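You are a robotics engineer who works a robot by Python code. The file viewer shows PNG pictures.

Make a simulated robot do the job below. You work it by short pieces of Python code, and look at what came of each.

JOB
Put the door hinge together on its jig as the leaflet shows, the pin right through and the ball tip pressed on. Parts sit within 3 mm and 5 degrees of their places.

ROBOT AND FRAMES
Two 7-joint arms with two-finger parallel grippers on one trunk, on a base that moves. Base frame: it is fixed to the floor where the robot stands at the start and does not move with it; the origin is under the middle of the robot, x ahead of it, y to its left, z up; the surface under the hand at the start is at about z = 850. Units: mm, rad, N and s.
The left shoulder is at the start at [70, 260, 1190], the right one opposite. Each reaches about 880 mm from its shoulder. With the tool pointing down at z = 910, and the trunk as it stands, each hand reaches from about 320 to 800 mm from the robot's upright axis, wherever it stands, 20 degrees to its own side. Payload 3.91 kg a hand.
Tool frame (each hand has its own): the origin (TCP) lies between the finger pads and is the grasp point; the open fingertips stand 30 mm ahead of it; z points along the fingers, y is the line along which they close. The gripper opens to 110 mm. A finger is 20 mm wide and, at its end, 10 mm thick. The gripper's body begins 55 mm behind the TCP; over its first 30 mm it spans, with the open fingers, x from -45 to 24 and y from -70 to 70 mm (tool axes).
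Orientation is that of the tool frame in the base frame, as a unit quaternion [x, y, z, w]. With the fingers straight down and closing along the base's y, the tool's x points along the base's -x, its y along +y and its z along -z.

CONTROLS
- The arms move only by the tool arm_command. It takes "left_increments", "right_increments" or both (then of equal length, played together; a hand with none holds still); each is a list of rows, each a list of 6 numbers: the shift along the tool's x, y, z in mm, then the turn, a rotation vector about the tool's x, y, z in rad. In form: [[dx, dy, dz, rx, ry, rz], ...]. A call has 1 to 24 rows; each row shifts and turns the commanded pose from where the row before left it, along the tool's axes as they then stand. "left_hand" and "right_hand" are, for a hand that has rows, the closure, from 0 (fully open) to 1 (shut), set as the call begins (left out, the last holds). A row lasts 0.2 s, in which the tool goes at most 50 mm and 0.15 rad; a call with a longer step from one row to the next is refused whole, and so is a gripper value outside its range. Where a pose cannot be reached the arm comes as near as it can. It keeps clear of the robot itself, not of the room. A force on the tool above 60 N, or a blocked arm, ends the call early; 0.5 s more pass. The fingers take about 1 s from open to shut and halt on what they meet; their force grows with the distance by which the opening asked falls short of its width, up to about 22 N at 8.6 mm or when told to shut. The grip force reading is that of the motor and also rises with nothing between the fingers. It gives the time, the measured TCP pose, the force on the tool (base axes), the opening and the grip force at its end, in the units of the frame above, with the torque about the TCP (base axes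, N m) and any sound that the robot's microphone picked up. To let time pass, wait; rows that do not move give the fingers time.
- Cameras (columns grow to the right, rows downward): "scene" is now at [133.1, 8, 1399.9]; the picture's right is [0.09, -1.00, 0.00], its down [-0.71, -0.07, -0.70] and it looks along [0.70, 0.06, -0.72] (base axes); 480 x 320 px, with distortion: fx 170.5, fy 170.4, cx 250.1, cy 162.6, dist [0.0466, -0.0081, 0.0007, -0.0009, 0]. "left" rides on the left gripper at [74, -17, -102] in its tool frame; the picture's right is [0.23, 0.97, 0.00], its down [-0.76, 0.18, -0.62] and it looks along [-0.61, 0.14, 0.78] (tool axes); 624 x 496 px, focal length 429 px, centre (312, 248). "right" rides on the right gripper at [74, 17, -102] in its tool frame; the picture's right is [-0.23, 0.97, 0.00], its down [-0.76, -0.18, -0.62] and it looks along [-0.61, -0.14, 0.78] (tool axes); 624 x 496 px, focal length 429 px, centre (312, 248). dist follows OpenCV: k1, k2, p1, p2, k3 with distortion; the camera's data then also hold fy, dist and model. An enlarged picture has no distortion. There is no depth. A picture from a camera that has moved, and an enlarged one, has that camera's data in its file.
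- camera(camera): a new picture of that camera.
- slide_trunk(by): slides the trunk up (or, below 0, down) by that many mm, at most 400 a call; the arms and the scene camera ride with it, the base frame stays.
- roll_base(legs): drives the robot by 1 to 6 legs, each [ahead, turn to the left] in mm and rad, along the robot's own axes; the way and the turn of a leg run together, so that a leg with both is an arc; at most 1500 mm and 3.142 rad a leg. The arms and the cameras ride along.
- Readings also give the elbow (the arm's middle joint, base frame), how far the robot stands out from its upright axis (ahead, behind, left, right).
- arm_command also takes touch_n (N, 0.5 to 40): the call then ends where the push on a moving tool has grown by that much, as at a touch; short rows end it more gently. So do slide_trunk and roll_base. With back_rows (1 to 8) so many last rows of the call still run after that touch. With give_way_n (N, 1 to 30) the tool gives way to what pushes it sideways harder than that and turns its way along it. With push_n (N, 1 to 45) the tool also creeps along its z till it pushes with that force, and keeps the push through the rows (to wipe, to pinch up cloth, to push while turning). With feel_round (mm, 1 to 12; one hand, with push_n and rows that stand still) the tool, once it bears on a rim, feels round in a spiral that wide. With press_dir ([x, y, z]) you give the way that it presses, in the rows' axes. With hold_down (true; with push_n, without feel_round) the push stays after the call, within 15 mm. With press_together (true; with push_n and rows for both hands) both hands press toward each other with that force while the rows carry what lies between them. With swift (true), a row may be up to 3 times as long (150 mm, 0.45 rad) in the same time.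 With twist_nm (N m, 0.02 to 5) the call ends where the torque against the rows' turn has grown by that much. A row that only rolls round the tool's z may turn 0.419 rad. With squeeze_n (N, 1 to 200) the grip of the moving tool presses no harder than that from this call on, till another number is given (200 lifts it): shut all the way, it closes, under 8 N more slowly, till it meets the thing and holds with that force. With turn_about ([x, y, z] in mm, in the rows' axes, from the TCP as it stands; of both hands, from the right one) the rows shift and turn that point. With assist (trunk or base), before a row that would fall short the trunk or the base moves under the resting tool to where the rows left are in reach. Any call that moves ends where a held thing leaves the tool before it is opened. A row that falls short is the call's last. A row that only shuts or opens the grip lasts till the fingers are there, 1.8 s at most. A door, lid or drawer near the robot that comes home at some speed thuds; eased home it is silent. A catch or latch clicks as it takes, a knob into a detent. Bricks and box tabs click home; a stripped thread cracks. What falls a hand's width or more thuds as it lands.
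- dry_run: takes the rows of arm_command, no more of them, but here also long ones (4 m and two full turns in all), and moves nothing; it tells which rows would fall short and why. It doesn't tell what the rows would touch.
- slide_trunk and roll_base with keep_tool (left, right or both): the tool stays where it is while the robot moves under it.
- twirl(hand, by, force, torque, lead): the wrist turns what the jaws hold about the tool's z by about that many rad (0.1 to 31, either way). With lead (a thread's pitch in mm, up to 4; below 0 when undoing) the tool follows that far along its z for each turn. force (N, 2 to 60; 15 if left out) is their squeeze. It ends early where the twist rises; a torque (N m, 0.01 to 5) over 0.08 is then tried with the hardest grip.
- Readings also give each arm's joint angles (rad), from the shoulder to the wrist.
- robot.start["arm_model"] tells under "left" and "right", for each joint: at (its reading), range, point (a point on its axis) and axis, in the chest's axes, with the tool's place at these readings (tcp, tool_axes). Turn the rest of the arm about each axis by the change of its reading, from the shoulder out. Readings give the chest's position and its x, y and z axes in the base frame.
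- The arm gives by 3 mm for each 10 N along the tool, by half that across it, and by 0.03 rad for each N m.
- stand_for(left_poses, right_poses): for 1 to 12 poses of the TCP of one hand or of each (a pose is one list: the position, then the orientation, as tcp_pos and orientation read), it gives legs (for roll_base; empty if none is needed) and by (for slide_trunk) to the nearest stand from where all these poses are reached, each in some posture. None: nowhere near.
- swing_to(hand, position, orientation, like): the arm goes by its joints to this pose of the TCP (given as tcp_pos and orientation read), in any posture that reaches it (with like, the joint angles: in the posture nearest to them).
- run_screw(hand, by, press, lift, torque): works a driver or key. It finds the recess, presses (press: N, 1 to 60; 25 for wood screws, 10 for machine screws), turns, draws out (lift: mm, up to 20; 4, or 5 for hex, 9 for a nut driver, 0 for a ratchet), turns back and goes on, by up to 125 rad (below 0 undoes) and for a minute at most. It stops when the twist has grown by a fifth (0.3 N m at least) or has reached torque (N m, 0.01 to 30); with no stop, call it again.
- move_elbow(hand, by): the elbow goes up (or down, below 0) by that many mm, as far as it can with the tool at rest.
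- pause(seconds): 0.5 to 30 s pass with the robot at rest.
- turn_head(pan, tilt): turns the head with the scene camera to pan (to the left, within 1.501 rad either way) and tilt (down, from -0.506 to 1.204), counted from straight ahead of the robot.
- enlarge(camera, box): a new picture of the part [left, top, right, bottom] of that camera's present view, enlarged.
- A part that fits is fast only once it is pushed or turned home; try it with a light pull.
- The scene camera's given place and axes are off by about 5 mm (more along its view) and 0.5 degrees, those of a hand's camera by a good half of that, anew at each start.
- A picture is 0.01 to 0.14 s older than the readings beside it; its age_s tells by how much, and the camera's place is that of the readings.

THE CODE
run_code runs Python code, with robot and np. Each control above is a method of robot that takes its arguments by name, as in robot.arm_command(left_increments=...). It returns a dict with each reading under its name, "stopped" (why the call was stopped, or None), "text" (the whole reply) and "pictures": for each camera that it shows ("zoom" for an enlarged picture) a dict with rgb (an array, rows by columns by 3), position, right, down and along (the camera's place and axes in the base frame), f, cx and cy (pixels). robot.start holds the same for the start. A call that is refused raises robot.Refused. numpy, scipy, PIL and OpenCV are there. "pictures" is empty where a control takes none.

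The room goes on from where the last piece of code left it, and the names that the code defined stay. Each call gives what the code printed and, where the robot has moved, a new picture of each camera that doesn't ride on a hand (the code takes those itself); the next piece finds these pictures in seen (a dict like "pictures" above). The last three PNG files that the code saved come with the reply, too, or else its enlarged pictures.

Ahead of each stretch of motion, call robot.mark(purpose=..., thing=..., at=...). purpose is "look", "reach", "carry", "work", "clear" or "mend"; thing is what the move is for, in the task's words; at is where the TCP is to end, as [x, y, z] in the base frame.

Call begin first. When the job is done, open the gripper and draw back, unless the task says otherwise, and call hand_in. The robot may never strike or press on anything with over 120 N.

Request:
begin()

```text
The code runs in /workdir/runs/start0.
t: 0.0
left_tcp_pos: [441.2, 454.5, 1193.4]
left_orientation: [0.0, 1.0, 0.0, 0.0]
left_ft_force: [0.8, 1.1, 0.3]
left_torque: [0.02, -0.01, 0.02]
left_opening: 110.2
left_grasp_force: 0.0
left_joint angles: [-0.318, 2.445, 0.401, 1.787, -1.281, 0.777, 2.234]
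left_elbow: [189.5, 492.4, 1461.7]
right_tcp_pos: [455.9, -34.3, 1206.9]
right_orientation: [0.0, 1.0, 0.0, 0.0]
right_ft_force: [0.8, 0.4, 0.8]
right_torque: [-0.01, -0.03, 0.01]
right_opening: 109.9
right_grasp_force: 0.1
right_joint angles: [2.576, 0.024, -2.115, 1.691, -0.918, 0.939, -3.009]
right_elbow: [288.2, -242.8, 1498.0]
trunk travel left (down, up): [-700.0, 240.0]
robot x, y, heading: [-2.4, -1.3, -0.004]
stands out: [503.0, 284.0, 576.0, 330.0]
chest position: [0.4, 0.5, 1189.7]
chest axes: [[1.0, 0.0, -0.0001], [0.0, 1.0, -0.0002], [0.0001, 0.0002, 1.0]]
head pan, tilt: [0.093, 0.798]
at 0 s; pictures: scene
```

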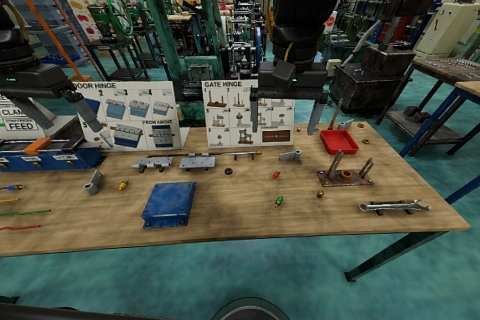

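```python
from PIL import Image
def sv(p,name,s=1):
    im=Image.fromarray(p['rgb'])
    if s!=1: im=im.resize((int(im.width*s),int(im.height*s)),Image.LANCZOS)
    im.save(name)
print(robot.start.keys())
r=robot.enlarge(camera='scene',box=[70,75,190,155]); sv(r['pictures']['zoom'],'a.png'); Z1=r['pictures']['zoom']
print({k:v for k,v in Z1.items() if k!='rgb'}, Z1['rgb'].shape)
r=robot.enlarge(camera='scene',box=[120,140,240,230]); sv(r['pictures']['zoom'],'b.png');Z2=r['pictures']['zoom']
r=robot.enlarge(camera='scene',box=[200,135,320,215]); sv(r['pictures']['zoom'],'c.png');Z3=r['pictures']['zoom']
print(r['text'])
```

```text
dict_keys(['stopped', 'text', 't', 'left_tcp_pos', 'left_orientation', 'left_ft_force', 'left_torque', 'left_opening', 'left_grasp_force', 'left_joint angles', 'left_elbow', 'right_tcp_pos', 'right_orientation', 'right_ft_force', 'right_torque', 'right_opening', 'right_grasp_force', 'right_joint angles', 'right_elbow', 'trunk travel left (down, up)', 'robot x, y, heading', 'stands out', 'chest position', 'chest axes', 'head pan, tilt', 'pictures', 'arm_model'])
{'position': array([ 133.1,    8. , 1399.9]), 'right': array([ 9.240e-02, -9.957e-01,  2.000e-04]), 'down': array([-0.7125, -0.0662, -0.6985]), 'along': array([ 0.6956,  0.0644, -0.7156]), 'f': 691.9, 'cx': 710.4, 'cy': 350.1, 'age_s': 0.029} (320, 480, 3)
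4.01 times; it has an f, cx and cy of its own
at 0 s; pictures: a.png, b.png, c.png
```

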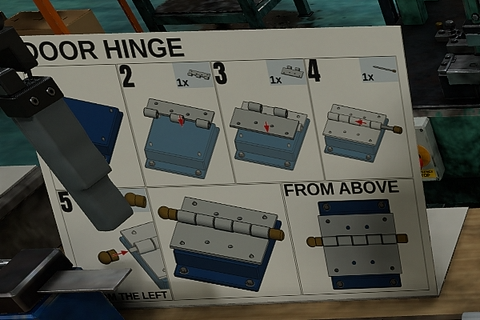

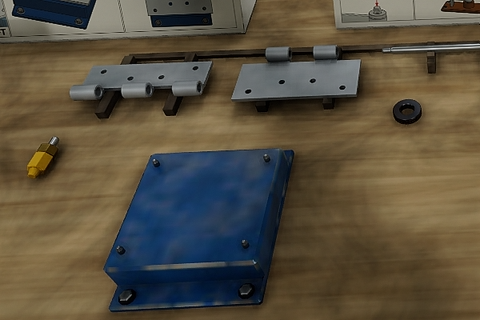

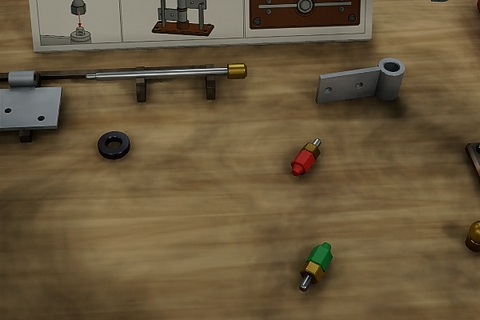

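```python
def zoom(box,name,cam='scene',s=2):
    r=robot.enlarge(camera=cam,box=box); p=r['pictures']['zoom']; sv(p,name,s); return p
zoom([95,85,145,120],'a.png'); zoom([130,85,180,120],'b.png'); zoom([85,115,185,152],'c.png')
```

```text
at 0 s; pictures: a.png, b.png, c.png
```

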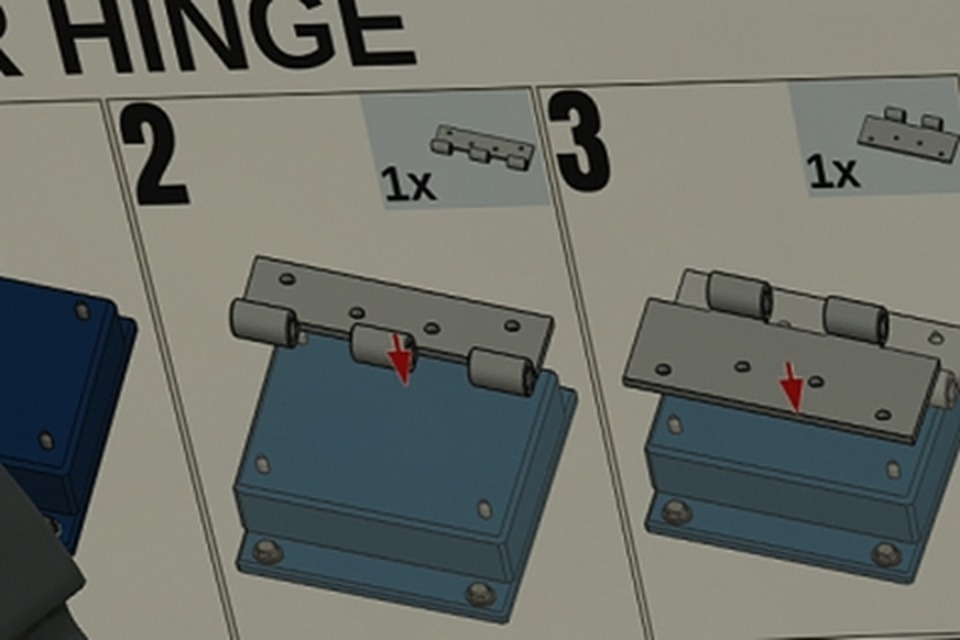

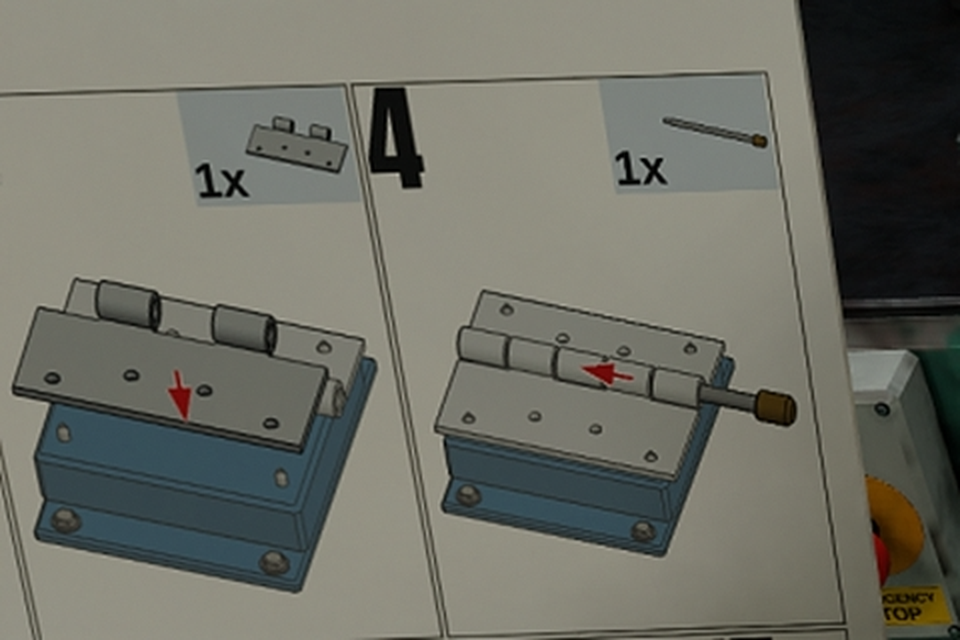

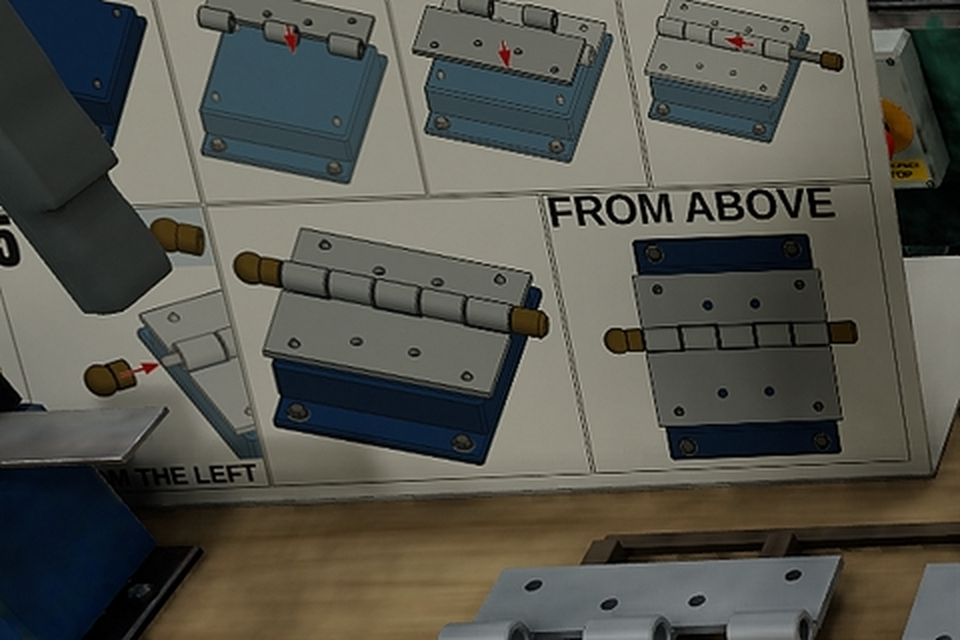

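```python
L0=robot.camera(camera='left')['pictures']['left']; sv(L0,'a.png',1.5)
R0=robot.camera(camera='right')['pictures']['right']; sv(R0,'b.png',1.5)
S0=robot.camera(camera='scene')['pictures']['scene']; sv(S0,'c.png',3)
print({k:v for k,v in S0.items() if k!='rgb'})
print({k:v for k,v in R0.items() if k!='rgb'})
print(robot.start['arm_model'])
```

```text
{'position': array([ 133.1,    8. , 1399.9]), 'right': array([ 9.240e-02, -9.957e-01,  2.000e-04]), 'down': array([-0.7125, -0.0662, -0.6985]), 'along': array([ 0.6956,  0.0644, -0.7156]), 'f': 170.5, 'cx': 250.1, 'cy': 162.6, 'fy': 170.4, 'dist': array([ 0.0466, -0.0081,  0.0007, -0.0009,  0.    ]), 'model': 'radial', 'age_s': 0.029}
{'position': array([ 382.4,  -17.5, 1309. ]), 'right': array([ 2.282e-01,  9.736e-01, -4.000e-04]), 'down': array([ 0.7622, -0.1784,  0.6222]), 'along': array([ 0.6058, -0.1423, -0.7828]), 'f': 429.3, 'cx': 312.0, 'cy': 248.0, 'age_s': 0.036}
{'left': {'at': [-0.31695, 2.44451, 0.4016, 1.78792, -1.28055, 0.77667, 2.23367], 'range': [[-1.15192, 2.96706], [-0.40143, 2.56563], [-2.56563, 2.56563], [0.03491, 2.51327], [-1.46608, 1.46608], [-2.00713, 2.00713], [-3.00197, 3.00197]], 'point': [[69.8, 187.6, 0.1], [69.8, 259.9, 0.1], [96.9, 332.8, 82.8], [189.7, 493.5, 274.4], [407.3, 411.0, 248.7], [440.8, 453.8, 193.5], [440.8, 453.9, 138.5]], 'axis': [[0.0, -1.0, -0.0002], [0.9503, 0.0001, -0.3115], [-0.2388, -0.6419, -0.7286], [0.1874, 0.7058, -0.6832], [-0.4384, -0.5623, -0.7011], [-0.7886, 0.6149, 0.0], [-0.0002, -0.0003, 1.0]], 'slides': [False, False, False, False, False, False, False], 'tcp': [440.8, 453.9, 3.5], 'tool_axes': [[-1.0, -0.0007, -0.0002], [-0.0007, 1.0, 0.0003], [0.0002, 0.0003, -1.0]]}, 'right': {'at': [2.57558, 0.02461, -2.11551, 1.69053, -0.91769, 0.93829, -3.00965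], 'range': [[-1.15192, 2.96706], [-0.40143, 2.56563], [-2.56563, 2.56563], [0.03491, 2.51327], [-1.46608, 1.46608], [-2.00713, 2.00713], [-3.00197, 3.00197]], 'point': [[69.8, -188.0, 0.0], [69.8, -260.4, 0.0], [130.7, -263.2, 95.8], [286.6, -243.2, 311.3], [393.3, -43.1, 253.0], [455.3, -34.9, 207.2], [455.3, -34.8, 152.2]], 'axis': [[0.0, -1.0, -0.0002], [0.8441, 0.0001, -0.5362], [0.5361, -0.0248, 0.8438], [-0.7151, 0.5179, 0.4695], [0.5858, 0.0775, 0.8067], [-0.1316, 0.9913, 0.0003], [0.0003, 0.0003, -1.0]], 'slides': [False, False, False, False, False, False, False], 'tcp': [455.3, -34.8, 17.2], 'tool_axes': [[-1.0, -0.0001, -0.0003], [-0.0001, 1.0, 0.0003], [0.0003, 0.0003, -1.0]]}}
at 0 s; pictures: a.png, b.png, c.png
```

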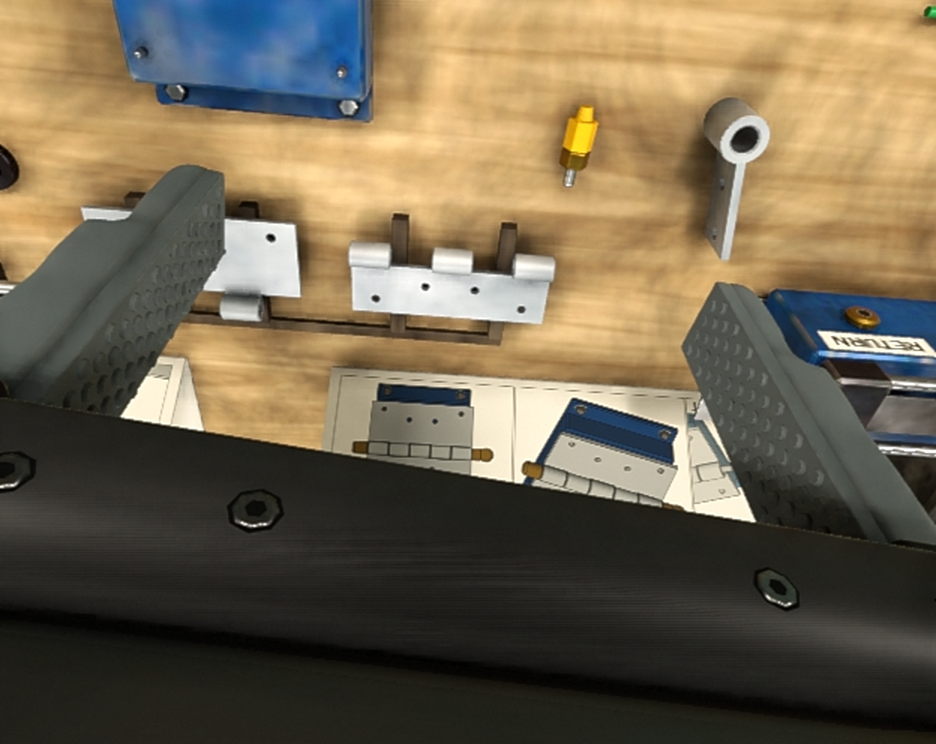

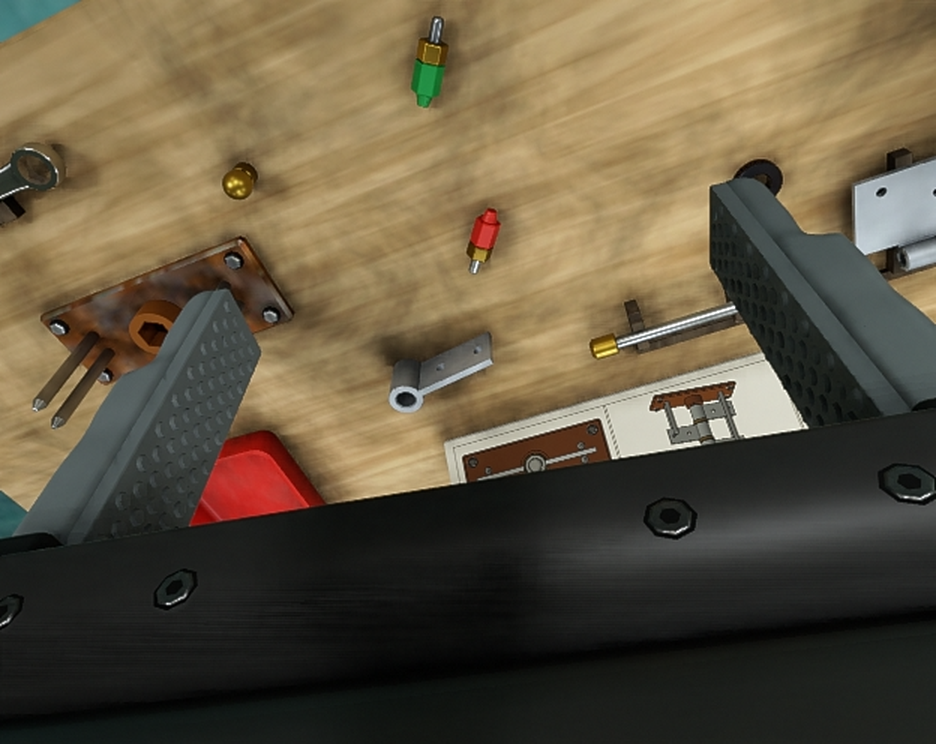

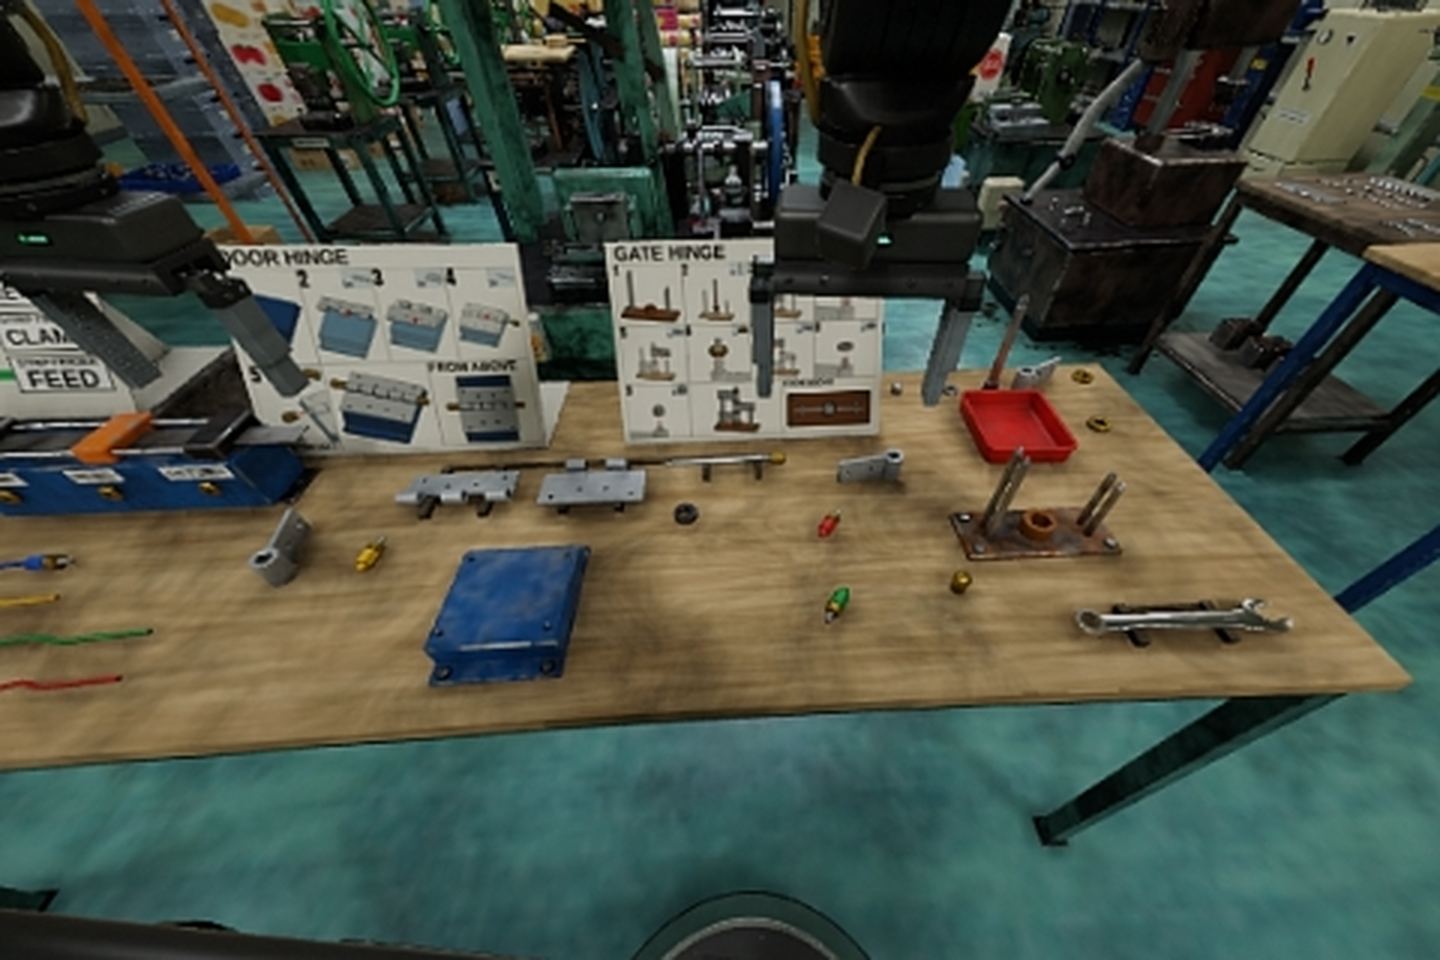

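```python
ZA=zoom([290,175,350,215],'a.png'); ZB=zoom([125,148,185,178],'b.png'); ZC=zoom([170,145,230,175],'c.png')
```

```text
at 0 s; pictures: a.png, b.png, c.png
```

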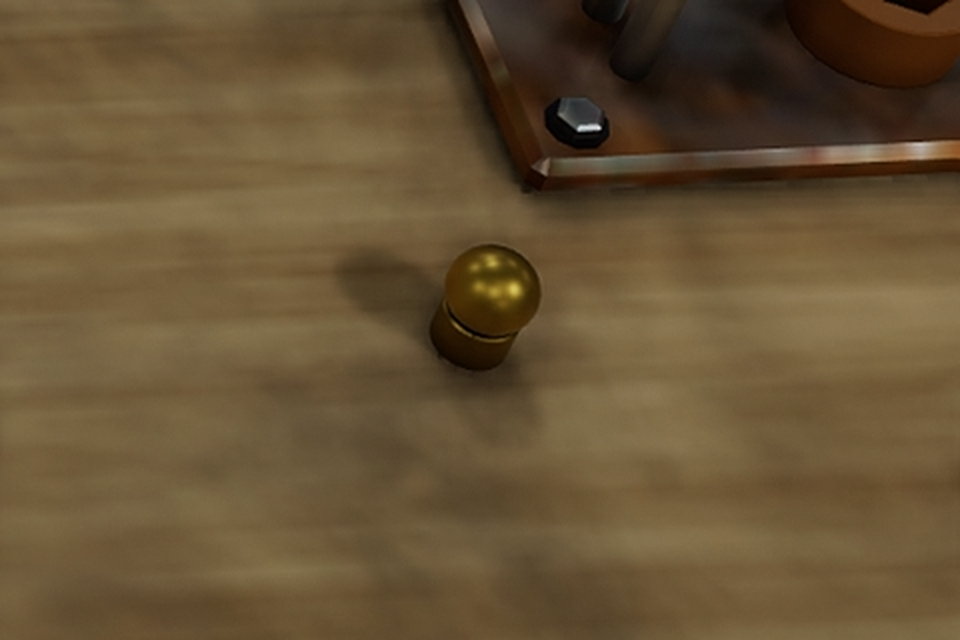

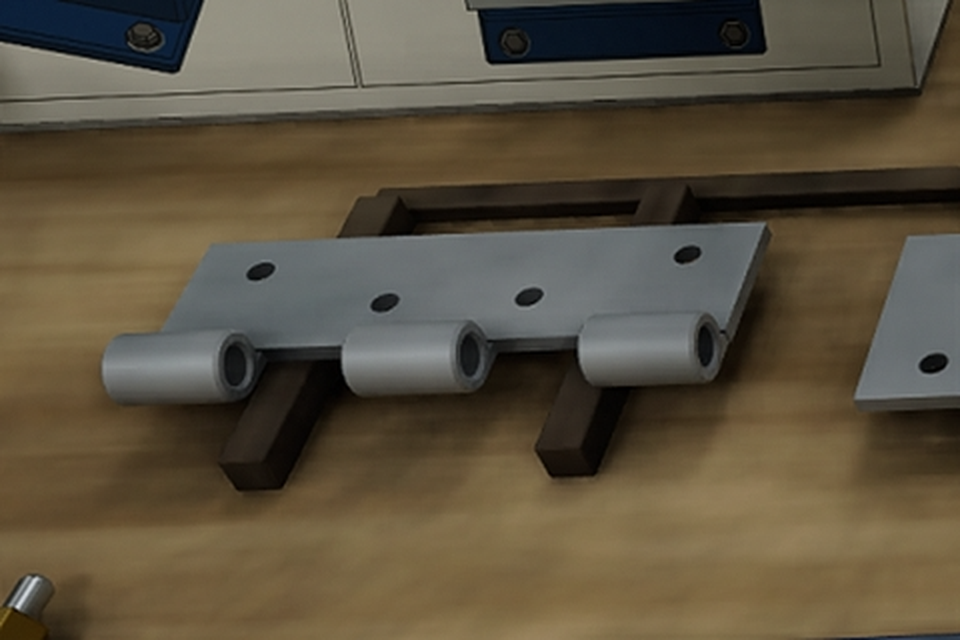

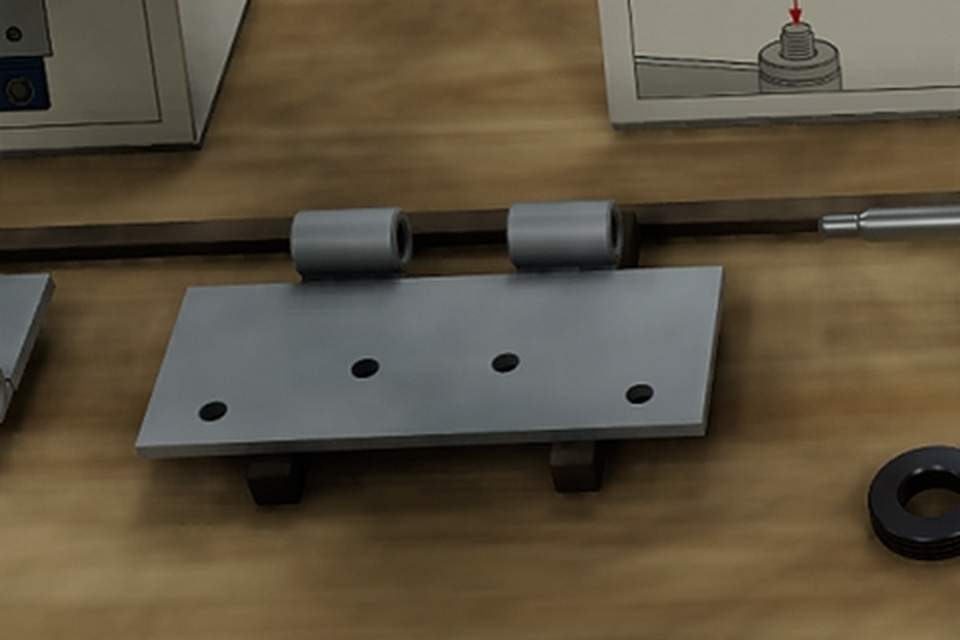

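```python
LA=zoom([220,120,390,240],'a.png','left',1.5); LB=zoom([70,0,270,100],'b.png','left',1.5); RA=zoom([110,80,210,160],'c.png','right',1.5)
```

```text
at 0 s; pictures: a.png, b.png, c.png
```

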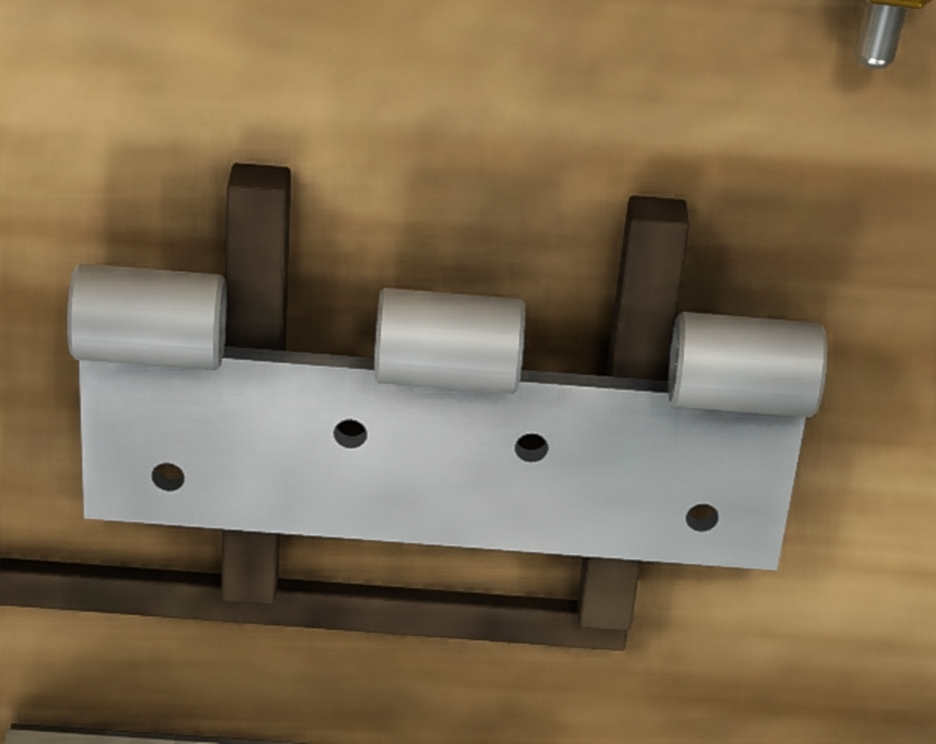

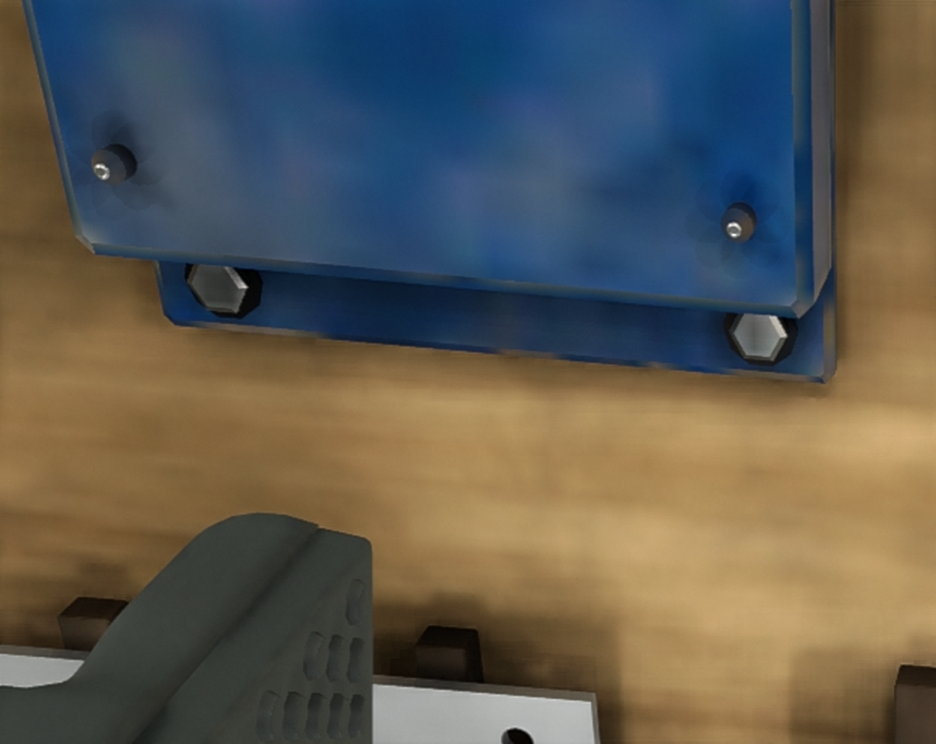

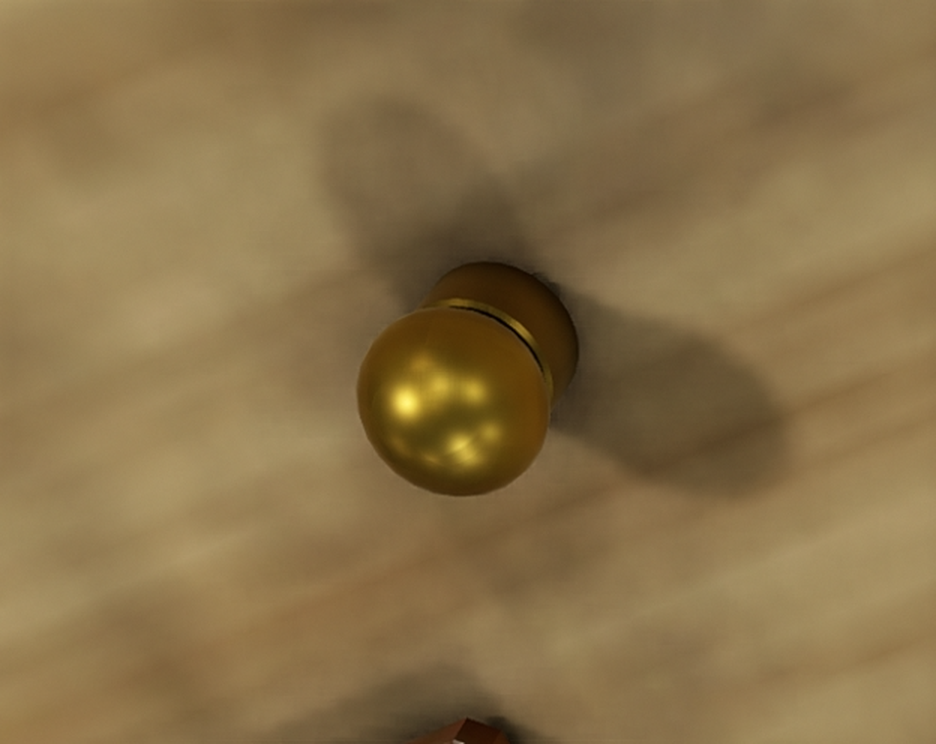

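```python
ZJ=zoom([130,175,215,232],'a.png'); ZP=zoom([215,140,275,170],'b.png'); RP=zoom([380,180,510,260],'c.png','right',1.5)
```

```text
at 0 s; pictures: a.png, b.png, c.png
```

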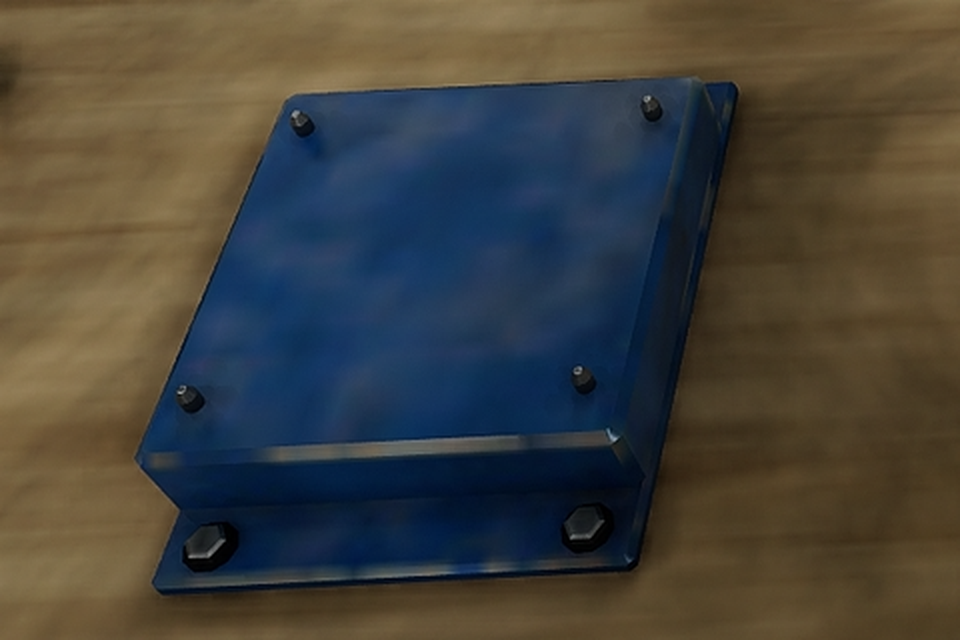

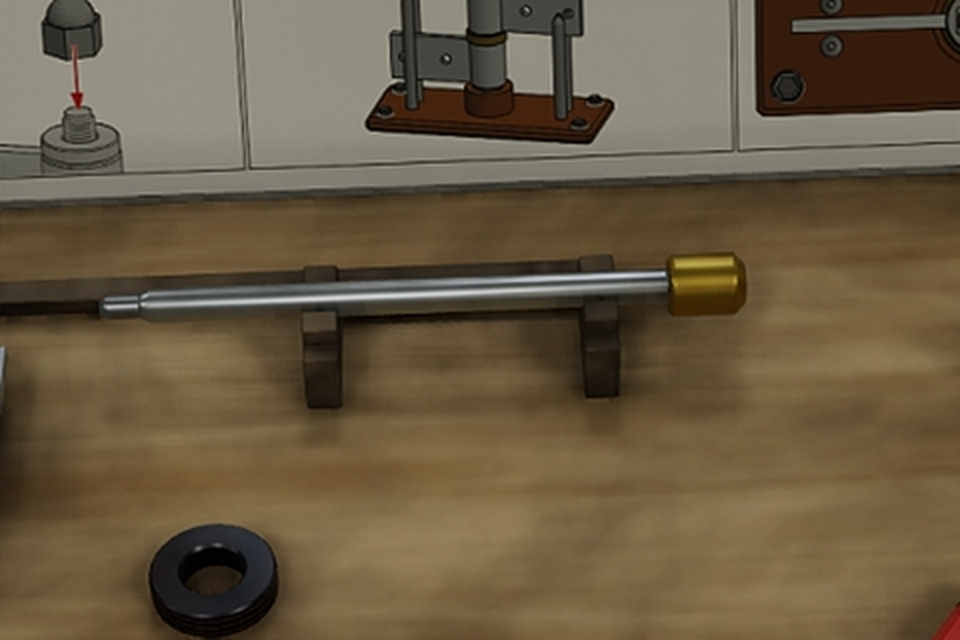

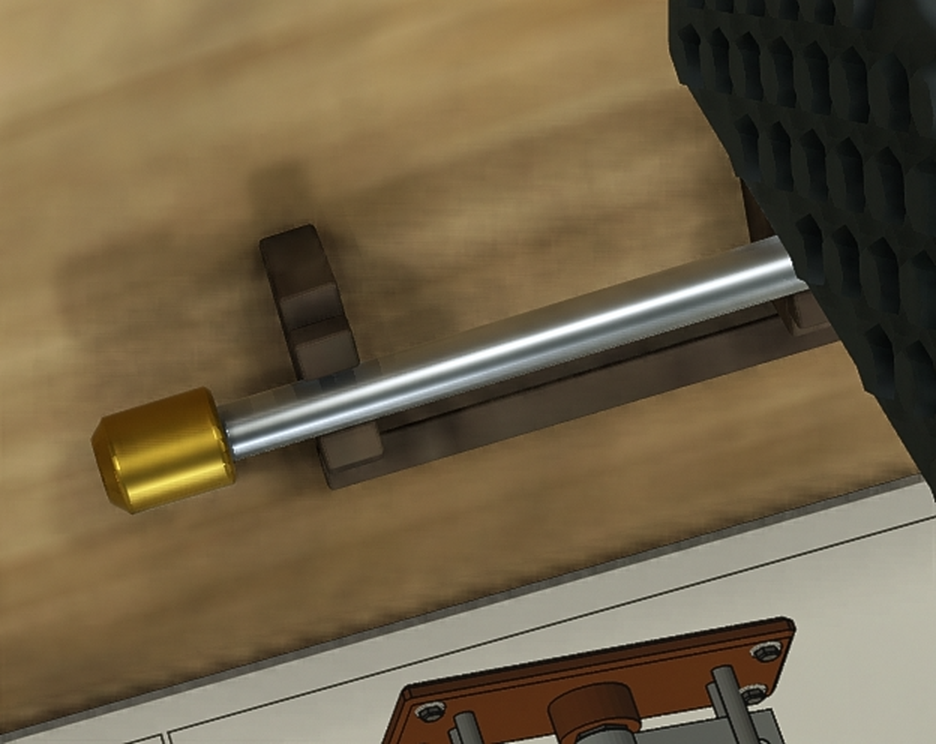

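```python
np.set_printoptions(precision=2,suppress=True,linewidth=160)
from scipy.spatial.transform import Rotation as Rot
def ray(p,u,v,s=1):
    d=p['along']+p['right']*(u/s-p['cx'])/p['f']+p['down']*(v/s-p['cy'])/p['f']
    return np.array(p['position'],float),d/np.linalg.norm(d)
def tri(*rs):
    A=np.zeros((3,3));b=np.zeros(3)
    for o,d in rs:
        M=np.eye(3)-np.outer(d,d);A+=M;b+=M@o
    x=np.linalg.solve(A,b)
    return x,[round(float(np.linalg.norm((np.eye(3)-np.outer(d,d))@(x-o))),2) for o,d in rs]
def onz(r,z):
    o,d=r;return o+d*(z-o[2])/d[2]
def proj(p,X,s=1):
    d=np.array(X,float)-p['position'];z=d@p['along']
    return np.array([p['cx']+p['f']*(d@p['right'])/z,p['cy']+p['f']*(d@p['down'])/z])*s
# leaf A holes
hs=[((260,271),(702,517)),((385,302),(531,447)),((529,297),(350,433)),((687,255),(168,477))]
for a,b in hs: print('A hole',tri(ray(ZB,*a,2),ray(LA,*b,1.5)))
for a,b in [((212,244),(777,569)),((767,223),(84,518))]: print('A corner',tri(ray(ZB,*a,2),ray(LA,*b,1.5)))
for a,b in [((297,115),(734,229)),((647,99),(101,172))]: print('peg tip',tri(ray(ZJ,*a,2),ray(LB,*b,1.5)))
for a,b in [((303,127),(739,220)),((652,112),(118,162))]: print('peg base',tri(ray(ZJ,*a,2),ray(LB,*b,1.5)))
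print('ball',tri(ray(ZA,493,290,2),ray(RA,454,401,1.5)))
print('pin head',tri(ray(ZP,707,285,2),ray(RP,163,450,1.5)))
print('B hole', tri(ray(ZC,213,411,2),ray(LB,517,739,1.5)),tri(ray(ZC,213,411,2),ray(L0,271,238,1.5)))
print('B hole', tri(ray(ZC,639,394,2),ray(R0,881,191,1.5)))
```

```text
A hole (array([639.82, 545.17, 848.93]), [0.17, 0.17])
A hole (array([629.64, 503.21, 850.95]), [0.11, 0.11])
A hole (array([633.94, 463.97, 852.5 ]), [0.33, 0.33])
A hole (array([652.68, 427.23, 853.89]), [0.67, 0.67])
A corner (array([650.98, 566.44, 846.54]), [0.18, 0.18])
A corner (array([667.33, 410.63, 853.77]), [0.87, 0.87])
peg tip (array([481.89, 384.95, 888.73]), [1.15, 1.15])
peg tip (array([497.08, 270.75, 892.09]), [0.59, 0.59])
peg base (array([481.58, 385.03, 882.77]), [1.01, 1.01])
peg base (array([496.99, 270.99, 884.92]), [0.74, 0.74])
ball (array([ 522.92, -220.84,  860.96]), [0.51, 0.51])
pin head (array([734.13,  21.14, 852.78]), [1.15, 1.15])
B hole (array([615.64, 343.09, 856.95]), [0.12, 0.12]) (array([616.46, 343.37, 856.5 ]), [0.21, 0.21])
B hole (array([636.57, 233.19, 854.33]), [1.8, 1.8])
at 0 s; pictures: none, as the robot has not moved
```

```python
import cv2,pickle,time
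def tiles(cam,box,nx,ny):
    out=[];x0,y0,x1,y1=box
    for j in range(ny):
        for i in range(nx):
            b=[x0+(x1-x0)*i/nx,y0+(y1-y0)*j/ny,x0+(x1-x0)*(i+1)/nx,y0+(y1-y0)*(j+1)/ny]
            out.append(robot.enlarge(camera=cam,box=[int(round(v)) for v in b])['pictures']['zoom'])
    return out
t=time.time()
TS0=tiles('scene',[60,130,360,250],3,2)
TL0=tiles('left',[0,0,624,300],3,2)
TR0=tiles('right',[0,0,624,330],3,2)
print(time.time()-t)
def ortho(T,z,xr,yr,res=0.5):
    xs=np.arange(xr[1],xr[0],-res);ys=np.arange(yr[1],yr[0],-res)
    X,Y=np.meshgrid(xs,ys,indexing='ij');P=np.stack([X,Y,np.full_like(X,z)],-1)
    out=np.zeros(X.shape+(3,),np.uint8);best=np.full(X.shape,-1e9)
    for p in T:
        d=P-p['position'];w=d@p['along']
        u=p['cx']+p['f']*(d@p['right'])/w;v=p['cy']+p['f']*(d@p['down'])/w
        h,ww=p['rgb'].shape[:2]
        m=np.minimum(np.minimum(u,ww-u),np.minimum(v,h-v));m[w<=0]=-1
        im=cv2.remap(p['rgb'],(u-.5).astype(np.float32),(v-.5).astype(np.float32),cv2.INTER_LINEAR)
        k=(m>0.5)&(m>best);out[k]=im[k];best[k]=m[k]
    return out
for T,n in [(TS0,'a'),(TL0,'b'),(TR0,'c')]:
    Image.fromarray(ortho(T,836,[300,800],[-350,750],0.8)).save(n+'.png')
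```

```text
11.221060752868652
at 0 s; pictures: a.png, b.png, c.png
```

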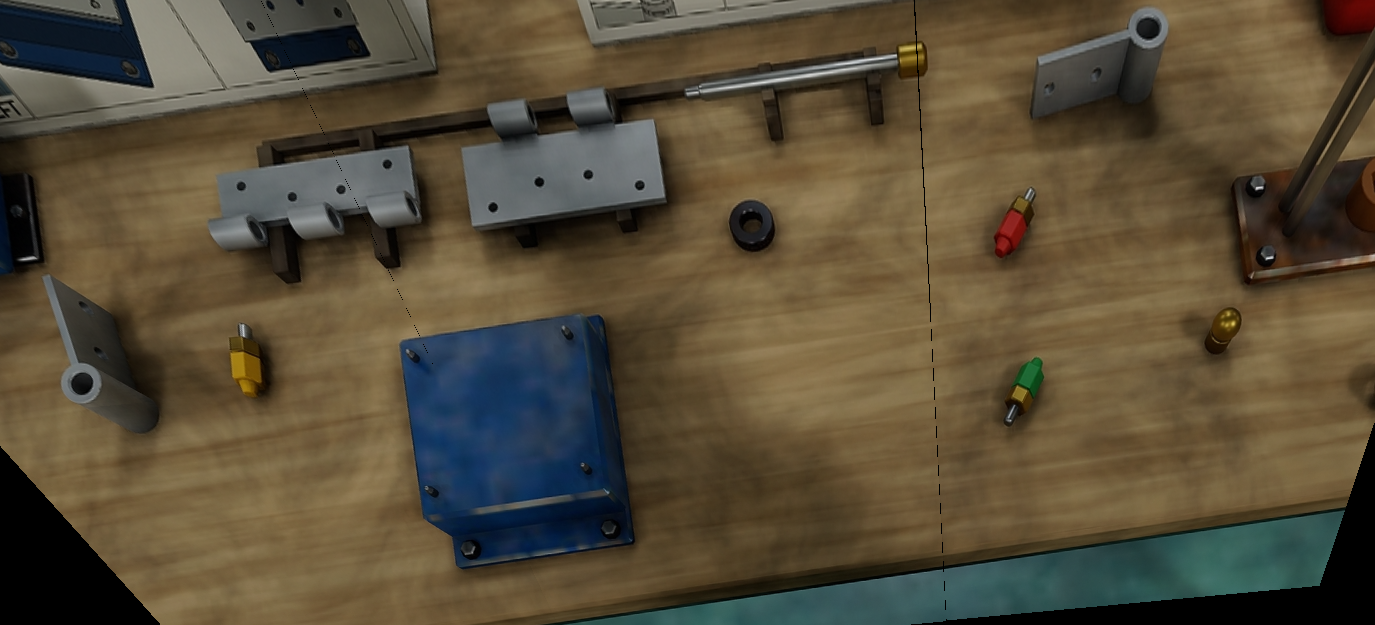

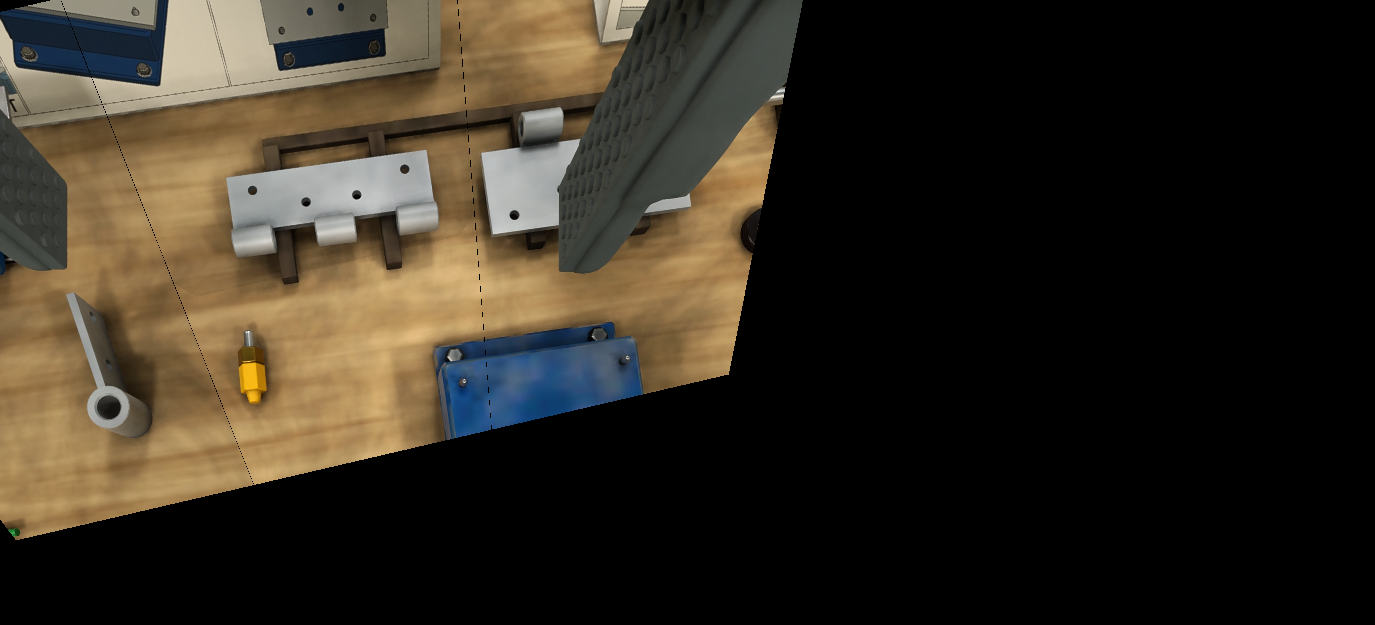

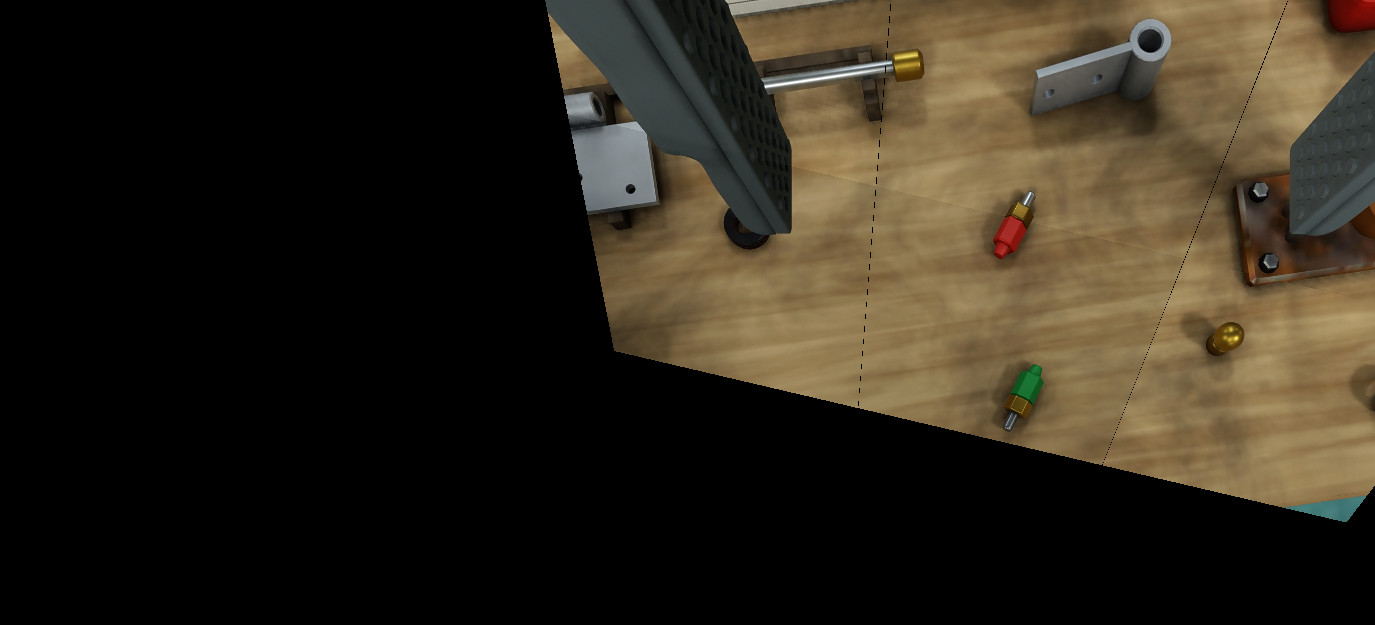

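```python
from scipy.spatial.transform import Slerp
ST=dict(robot.start)
def upd(r):
    for k,v in r.items():
        if k not in('pictures',): ST[k]=v
    return r
def pose(h): return np.array(ST[h+'_tcp_pos'],float),Rot.from_quat(ST[h+'_orientation'])
def Rz(a): return Rot.from_euler('z',a,degrees=True)
def Rx(a): return Rot.from_euler('x',a,degrees=True)
def Ry(a): return Rot.from_euler('y',a,degrees=True)
DOWN=Rot.from_quat([0,1,0,0])
def rows_from(p0,R0,poses):
    rows=[]
    for p,R in poses:
        rows.append([float(v) for v in list(R0.inv().apply(np.array(p)-p0))+list((R0.inv()*R).as_rotvec())]);p0,R0=np.array(p,float),R
    return rows
def dry(h,poses):
    p0,R0=pose(h)
    r=robot.dry_run(**{h+'_increments':rows_from(p0,R0,poses)})
    return r['text']
def lin(p0,R0,p1,R1,n):
    s=Slerp([0,1],Rot.concatenate([R0,R1]))
    return [(np.array(p0)+(np.array(p1)-np.array(p0))*t,s(t)) for t in np.linspace(0,1,n+1)[1:]]
YAW=7.3
RA_=Rz(YAW-90)*DOWN
print(RA_.as_matrix())
p0,R0=pose('left')
print(dry('left',lin(p0,R0,[625,484,960],RA_,4)+[([625,484,878],RA_),([625,484,940],RA_),([470,325,940],RA_),([470,325,910],RA_),([640,310,940],RA_),([640,310,878],RA_),([410,340,950],RA_),([410,340,910],RA_)]))
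# leaflets
def sray(p,u,v,s=1):
    K=np.array([[p['f'],0,p['cx']],[0,p['fy'],p['cy']],[0,0,1]])
    x,y=cv2.undistortPoints(np.array([[[u/s,v/s]]],float),K,np.array(p['dist'],float)).ravel()
    d=p['along']+p['right']*x+p['down']*y
    return np.array(p['position'],float),d/np.linalg.norm(d)
print('leaflet corner',tri(ray(ZB,915,92,2),ray(L0,331,368,1.5)))
print('leaflet bolt',tri(ray(ZB,735,35,2),ray(L0,384,391,1.5)))
print('leaflet tip',tri(ray(Z1,402,238,1),ray(L0,360,448,1.5)))
```

```text
[[-0.13  0.99  0.  ]
 [ 0.99  0.13  0.  ]
 [ 0.    0.   -1.  ]]
left hand would fall short: row 5, 6, 9, 10, 11 (row 5: joint 1, 2 at its end (1 is at the shoulder); short by 82.0 mm and 0.0 rad; another posture of the arm reaches the last pose; with assist the robot looks for a place from which the rows are in reach)
leaflet corner (array([739.61, 398.64, 841.89]), [2.49, 2.49])
leaflet bolt (array([740.16, 448.28, 859.71]), [2.55, 2.55])
leaflet tip (array([770.71, 436.35, 903.64]), [2.23, 2.23])
at 0 s; pictures: scene
```

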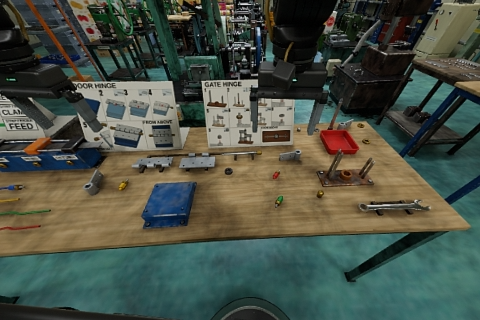

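```python
from scipy.optimize import least_squares
AM=robot.start['arm_model']
def fk(h,q,full=False):
    m=AM[h];R=np.eye(3);t=np.zeros(3);pts=[];axs=[]
    for i in range(7):
        a=np.array(m['axis'][i],float);a/=np.linalg.norm(a);p=np.array(m['point'][i],float)
        pts.append(R@p+t);axs.append(R@a)
        Ri=cv2.Rodrigues(a*(q[i]-m['at'][i]))[0]
        t=t+R@(p-Ri@p);R=R@Ri
    P=R@np.array(m['tcp'])+t;T=R@np.array(m['tool_axes']).T
    return (P,T,np.array(pts),np.array(axs)) if full else (P,T)
def ik(h,p,R,q0,chest,w=0.02,it=60,mid=0.0):
    rg=np.array(AM[h]['range']);q=np.array(q0,float);Rm=R.as_matrix();p=np.array(p,float)-chest
    for _ in range(it):
        P,T,pts,axs=fk(h,q,True)
        e=np.r_[(p-P)/300,cv2.Rodrigues(Rm@T.T)[0].ravel()]
        J=np.r_[np.cross(axs,P-pts).T/300,axs.T]
        act=np.ones(7,bool)
        for _2 in range(4):
            Ja=J*act;Jp=Ja.T@np.linalg.inv(Ja@Ja.T+1e-4*np.eye(6))
            c=(rg.mean(1)-q)/((rg[:,1]-rg[:,0])/2)
            dq=Jp@e+mid*(np.eye(7)-Jp@Ja)@((c**5)*act)
            bad=((q+dq<rg[:,0])&(q<=rg[:,0]+1e-6))|((q+dq>rg[:,1])&(q>=rg[:,1]-1e-6))
            if not bad.any():break
            act&=~bad
        n=np.abs(dq).max()
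        if n>0.3:dq*=0.3/n
        q=np.clip(q+dq,rg[:,0],rg[:,1])
        if n<1e-4:break
    P,T,pts,axs=fk(h,q,True)
    return q,np.linalg.norm(p-P),np.linalg.norm(cv2.Rodrigues(Rm@T.T)[0]),pts[3]+chest
def margin(h,q):
    rg=np.array(AM[h]['range']);return np.minimum(q-rg[:,0],rg[:,1]-q).min()
def allik(h,p,R,chest,n=25):
    rg=np.array(AM[h]['range']);out=[];rs=np.random.RandomState(0)
    for _ in range(n):
        q,e,er,el=ik(h,p,R,rs.uniform(rg[:,0],rg[:,1]),chest,mid=0.15,it=80)
        if e<1 and er<0.01 and not any(np.abs(q-o[0]).max()<0.3 for o in out): out.append((q,margin(h,q),el))
    return sorted(out,key=lambda o:-o[1])
ch=np.array(ST['chest position'])
print(fk('left',ST['left_joint angles']))
for dz in [0,-100,-200]:
    print('trunk',dz)
    for nm,p,R in [('A',[625,484,878],RA_),('jig',[410,340,910],RA_)]:
        for o in allik('left',p,R,ch+[0,0,dz]): print(nm,o[0],round(o[1],2),o[2])
```

```text
(array([440.84, 454.12,   3.26]), array([[-1., -0., -0.],
       [-0.,  1.,  0.],
       [ 0.,  0., -1.]]))
trunk 0
A [1.68 0.14 2.15 0.91 1.14 0.44 2.15] 0.33 [ 441.04  338.82 1212.66]
A [ 1.62  0.64 -2.02  0.83 -1.29  0.31  0.35] 0.18 [ 391.51  462.73 1194.05]
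jig [-0.98  2.43  0.54  2.24 -0.84  0.01  1.42] 0.14 [ 331.    496.31 1333.02]
jig [ 1.96 -0.37  2.21  2.23  0.97  0.    1.52] 0.03 [ 412.23  146.21 1308.86]
trunk -100
A [1.9  0.14 2.21 1.02 1.14 0.62 2.08] 0.33 [ 428.    336.38 1191.8 ]
A [ 1.87  0.62 -2.2   0.9  -1.36  0.47  0.39] 0.11 [ 384.03  459.82 1166.88]
A [-1.15  2.57  0.59  1.05 -1.06  0.66  0.6 ] 0.0 [ 379.18  451.98 1199.37]
jig [-0.72  2.39  0.62  2.28 -0.98  0.27  1.44] 0.17 [ 279.32  504.96 1291.4 ]
jig [ 2.17  0.9  -2.08  2.27 -1.32  0.26  1.44] 0.14 [ 289.65  540.81 1221.76]
jig [ 2.23 -0.4   2.17  2.28  0.95  0.27  1.49] 0.0 [ 364.35  137.08 1295.88]
trunk -200
A [2.1  0.18 2.32 0.99 1.12 0.89 2.09] 0.24 [ 398.58  352.02 1157.05]
A [ 2.06  0.5  -2.46  0.81 -1.42  0.74  0.3 ] 0.04 [ 382.24  425.54 1129.65]
jig [-0.48  2.41  0.67  2.21 -1.09  0.56  1.39] 0.15 [ 228.31  497.45 1240.78]
jig [ 2.46  0.85 -2.12  2.2  -1.38  0.54  1.37] 0.09 [ 252.8   527.46 1188.64]
jig [ 2.51 -0.4   2.19  2.21  0.91  0.57  1.54] 0.0 [ 296.63  135.56 1267.92]
at 0 s; pictures: none, as the robot has not moved
```

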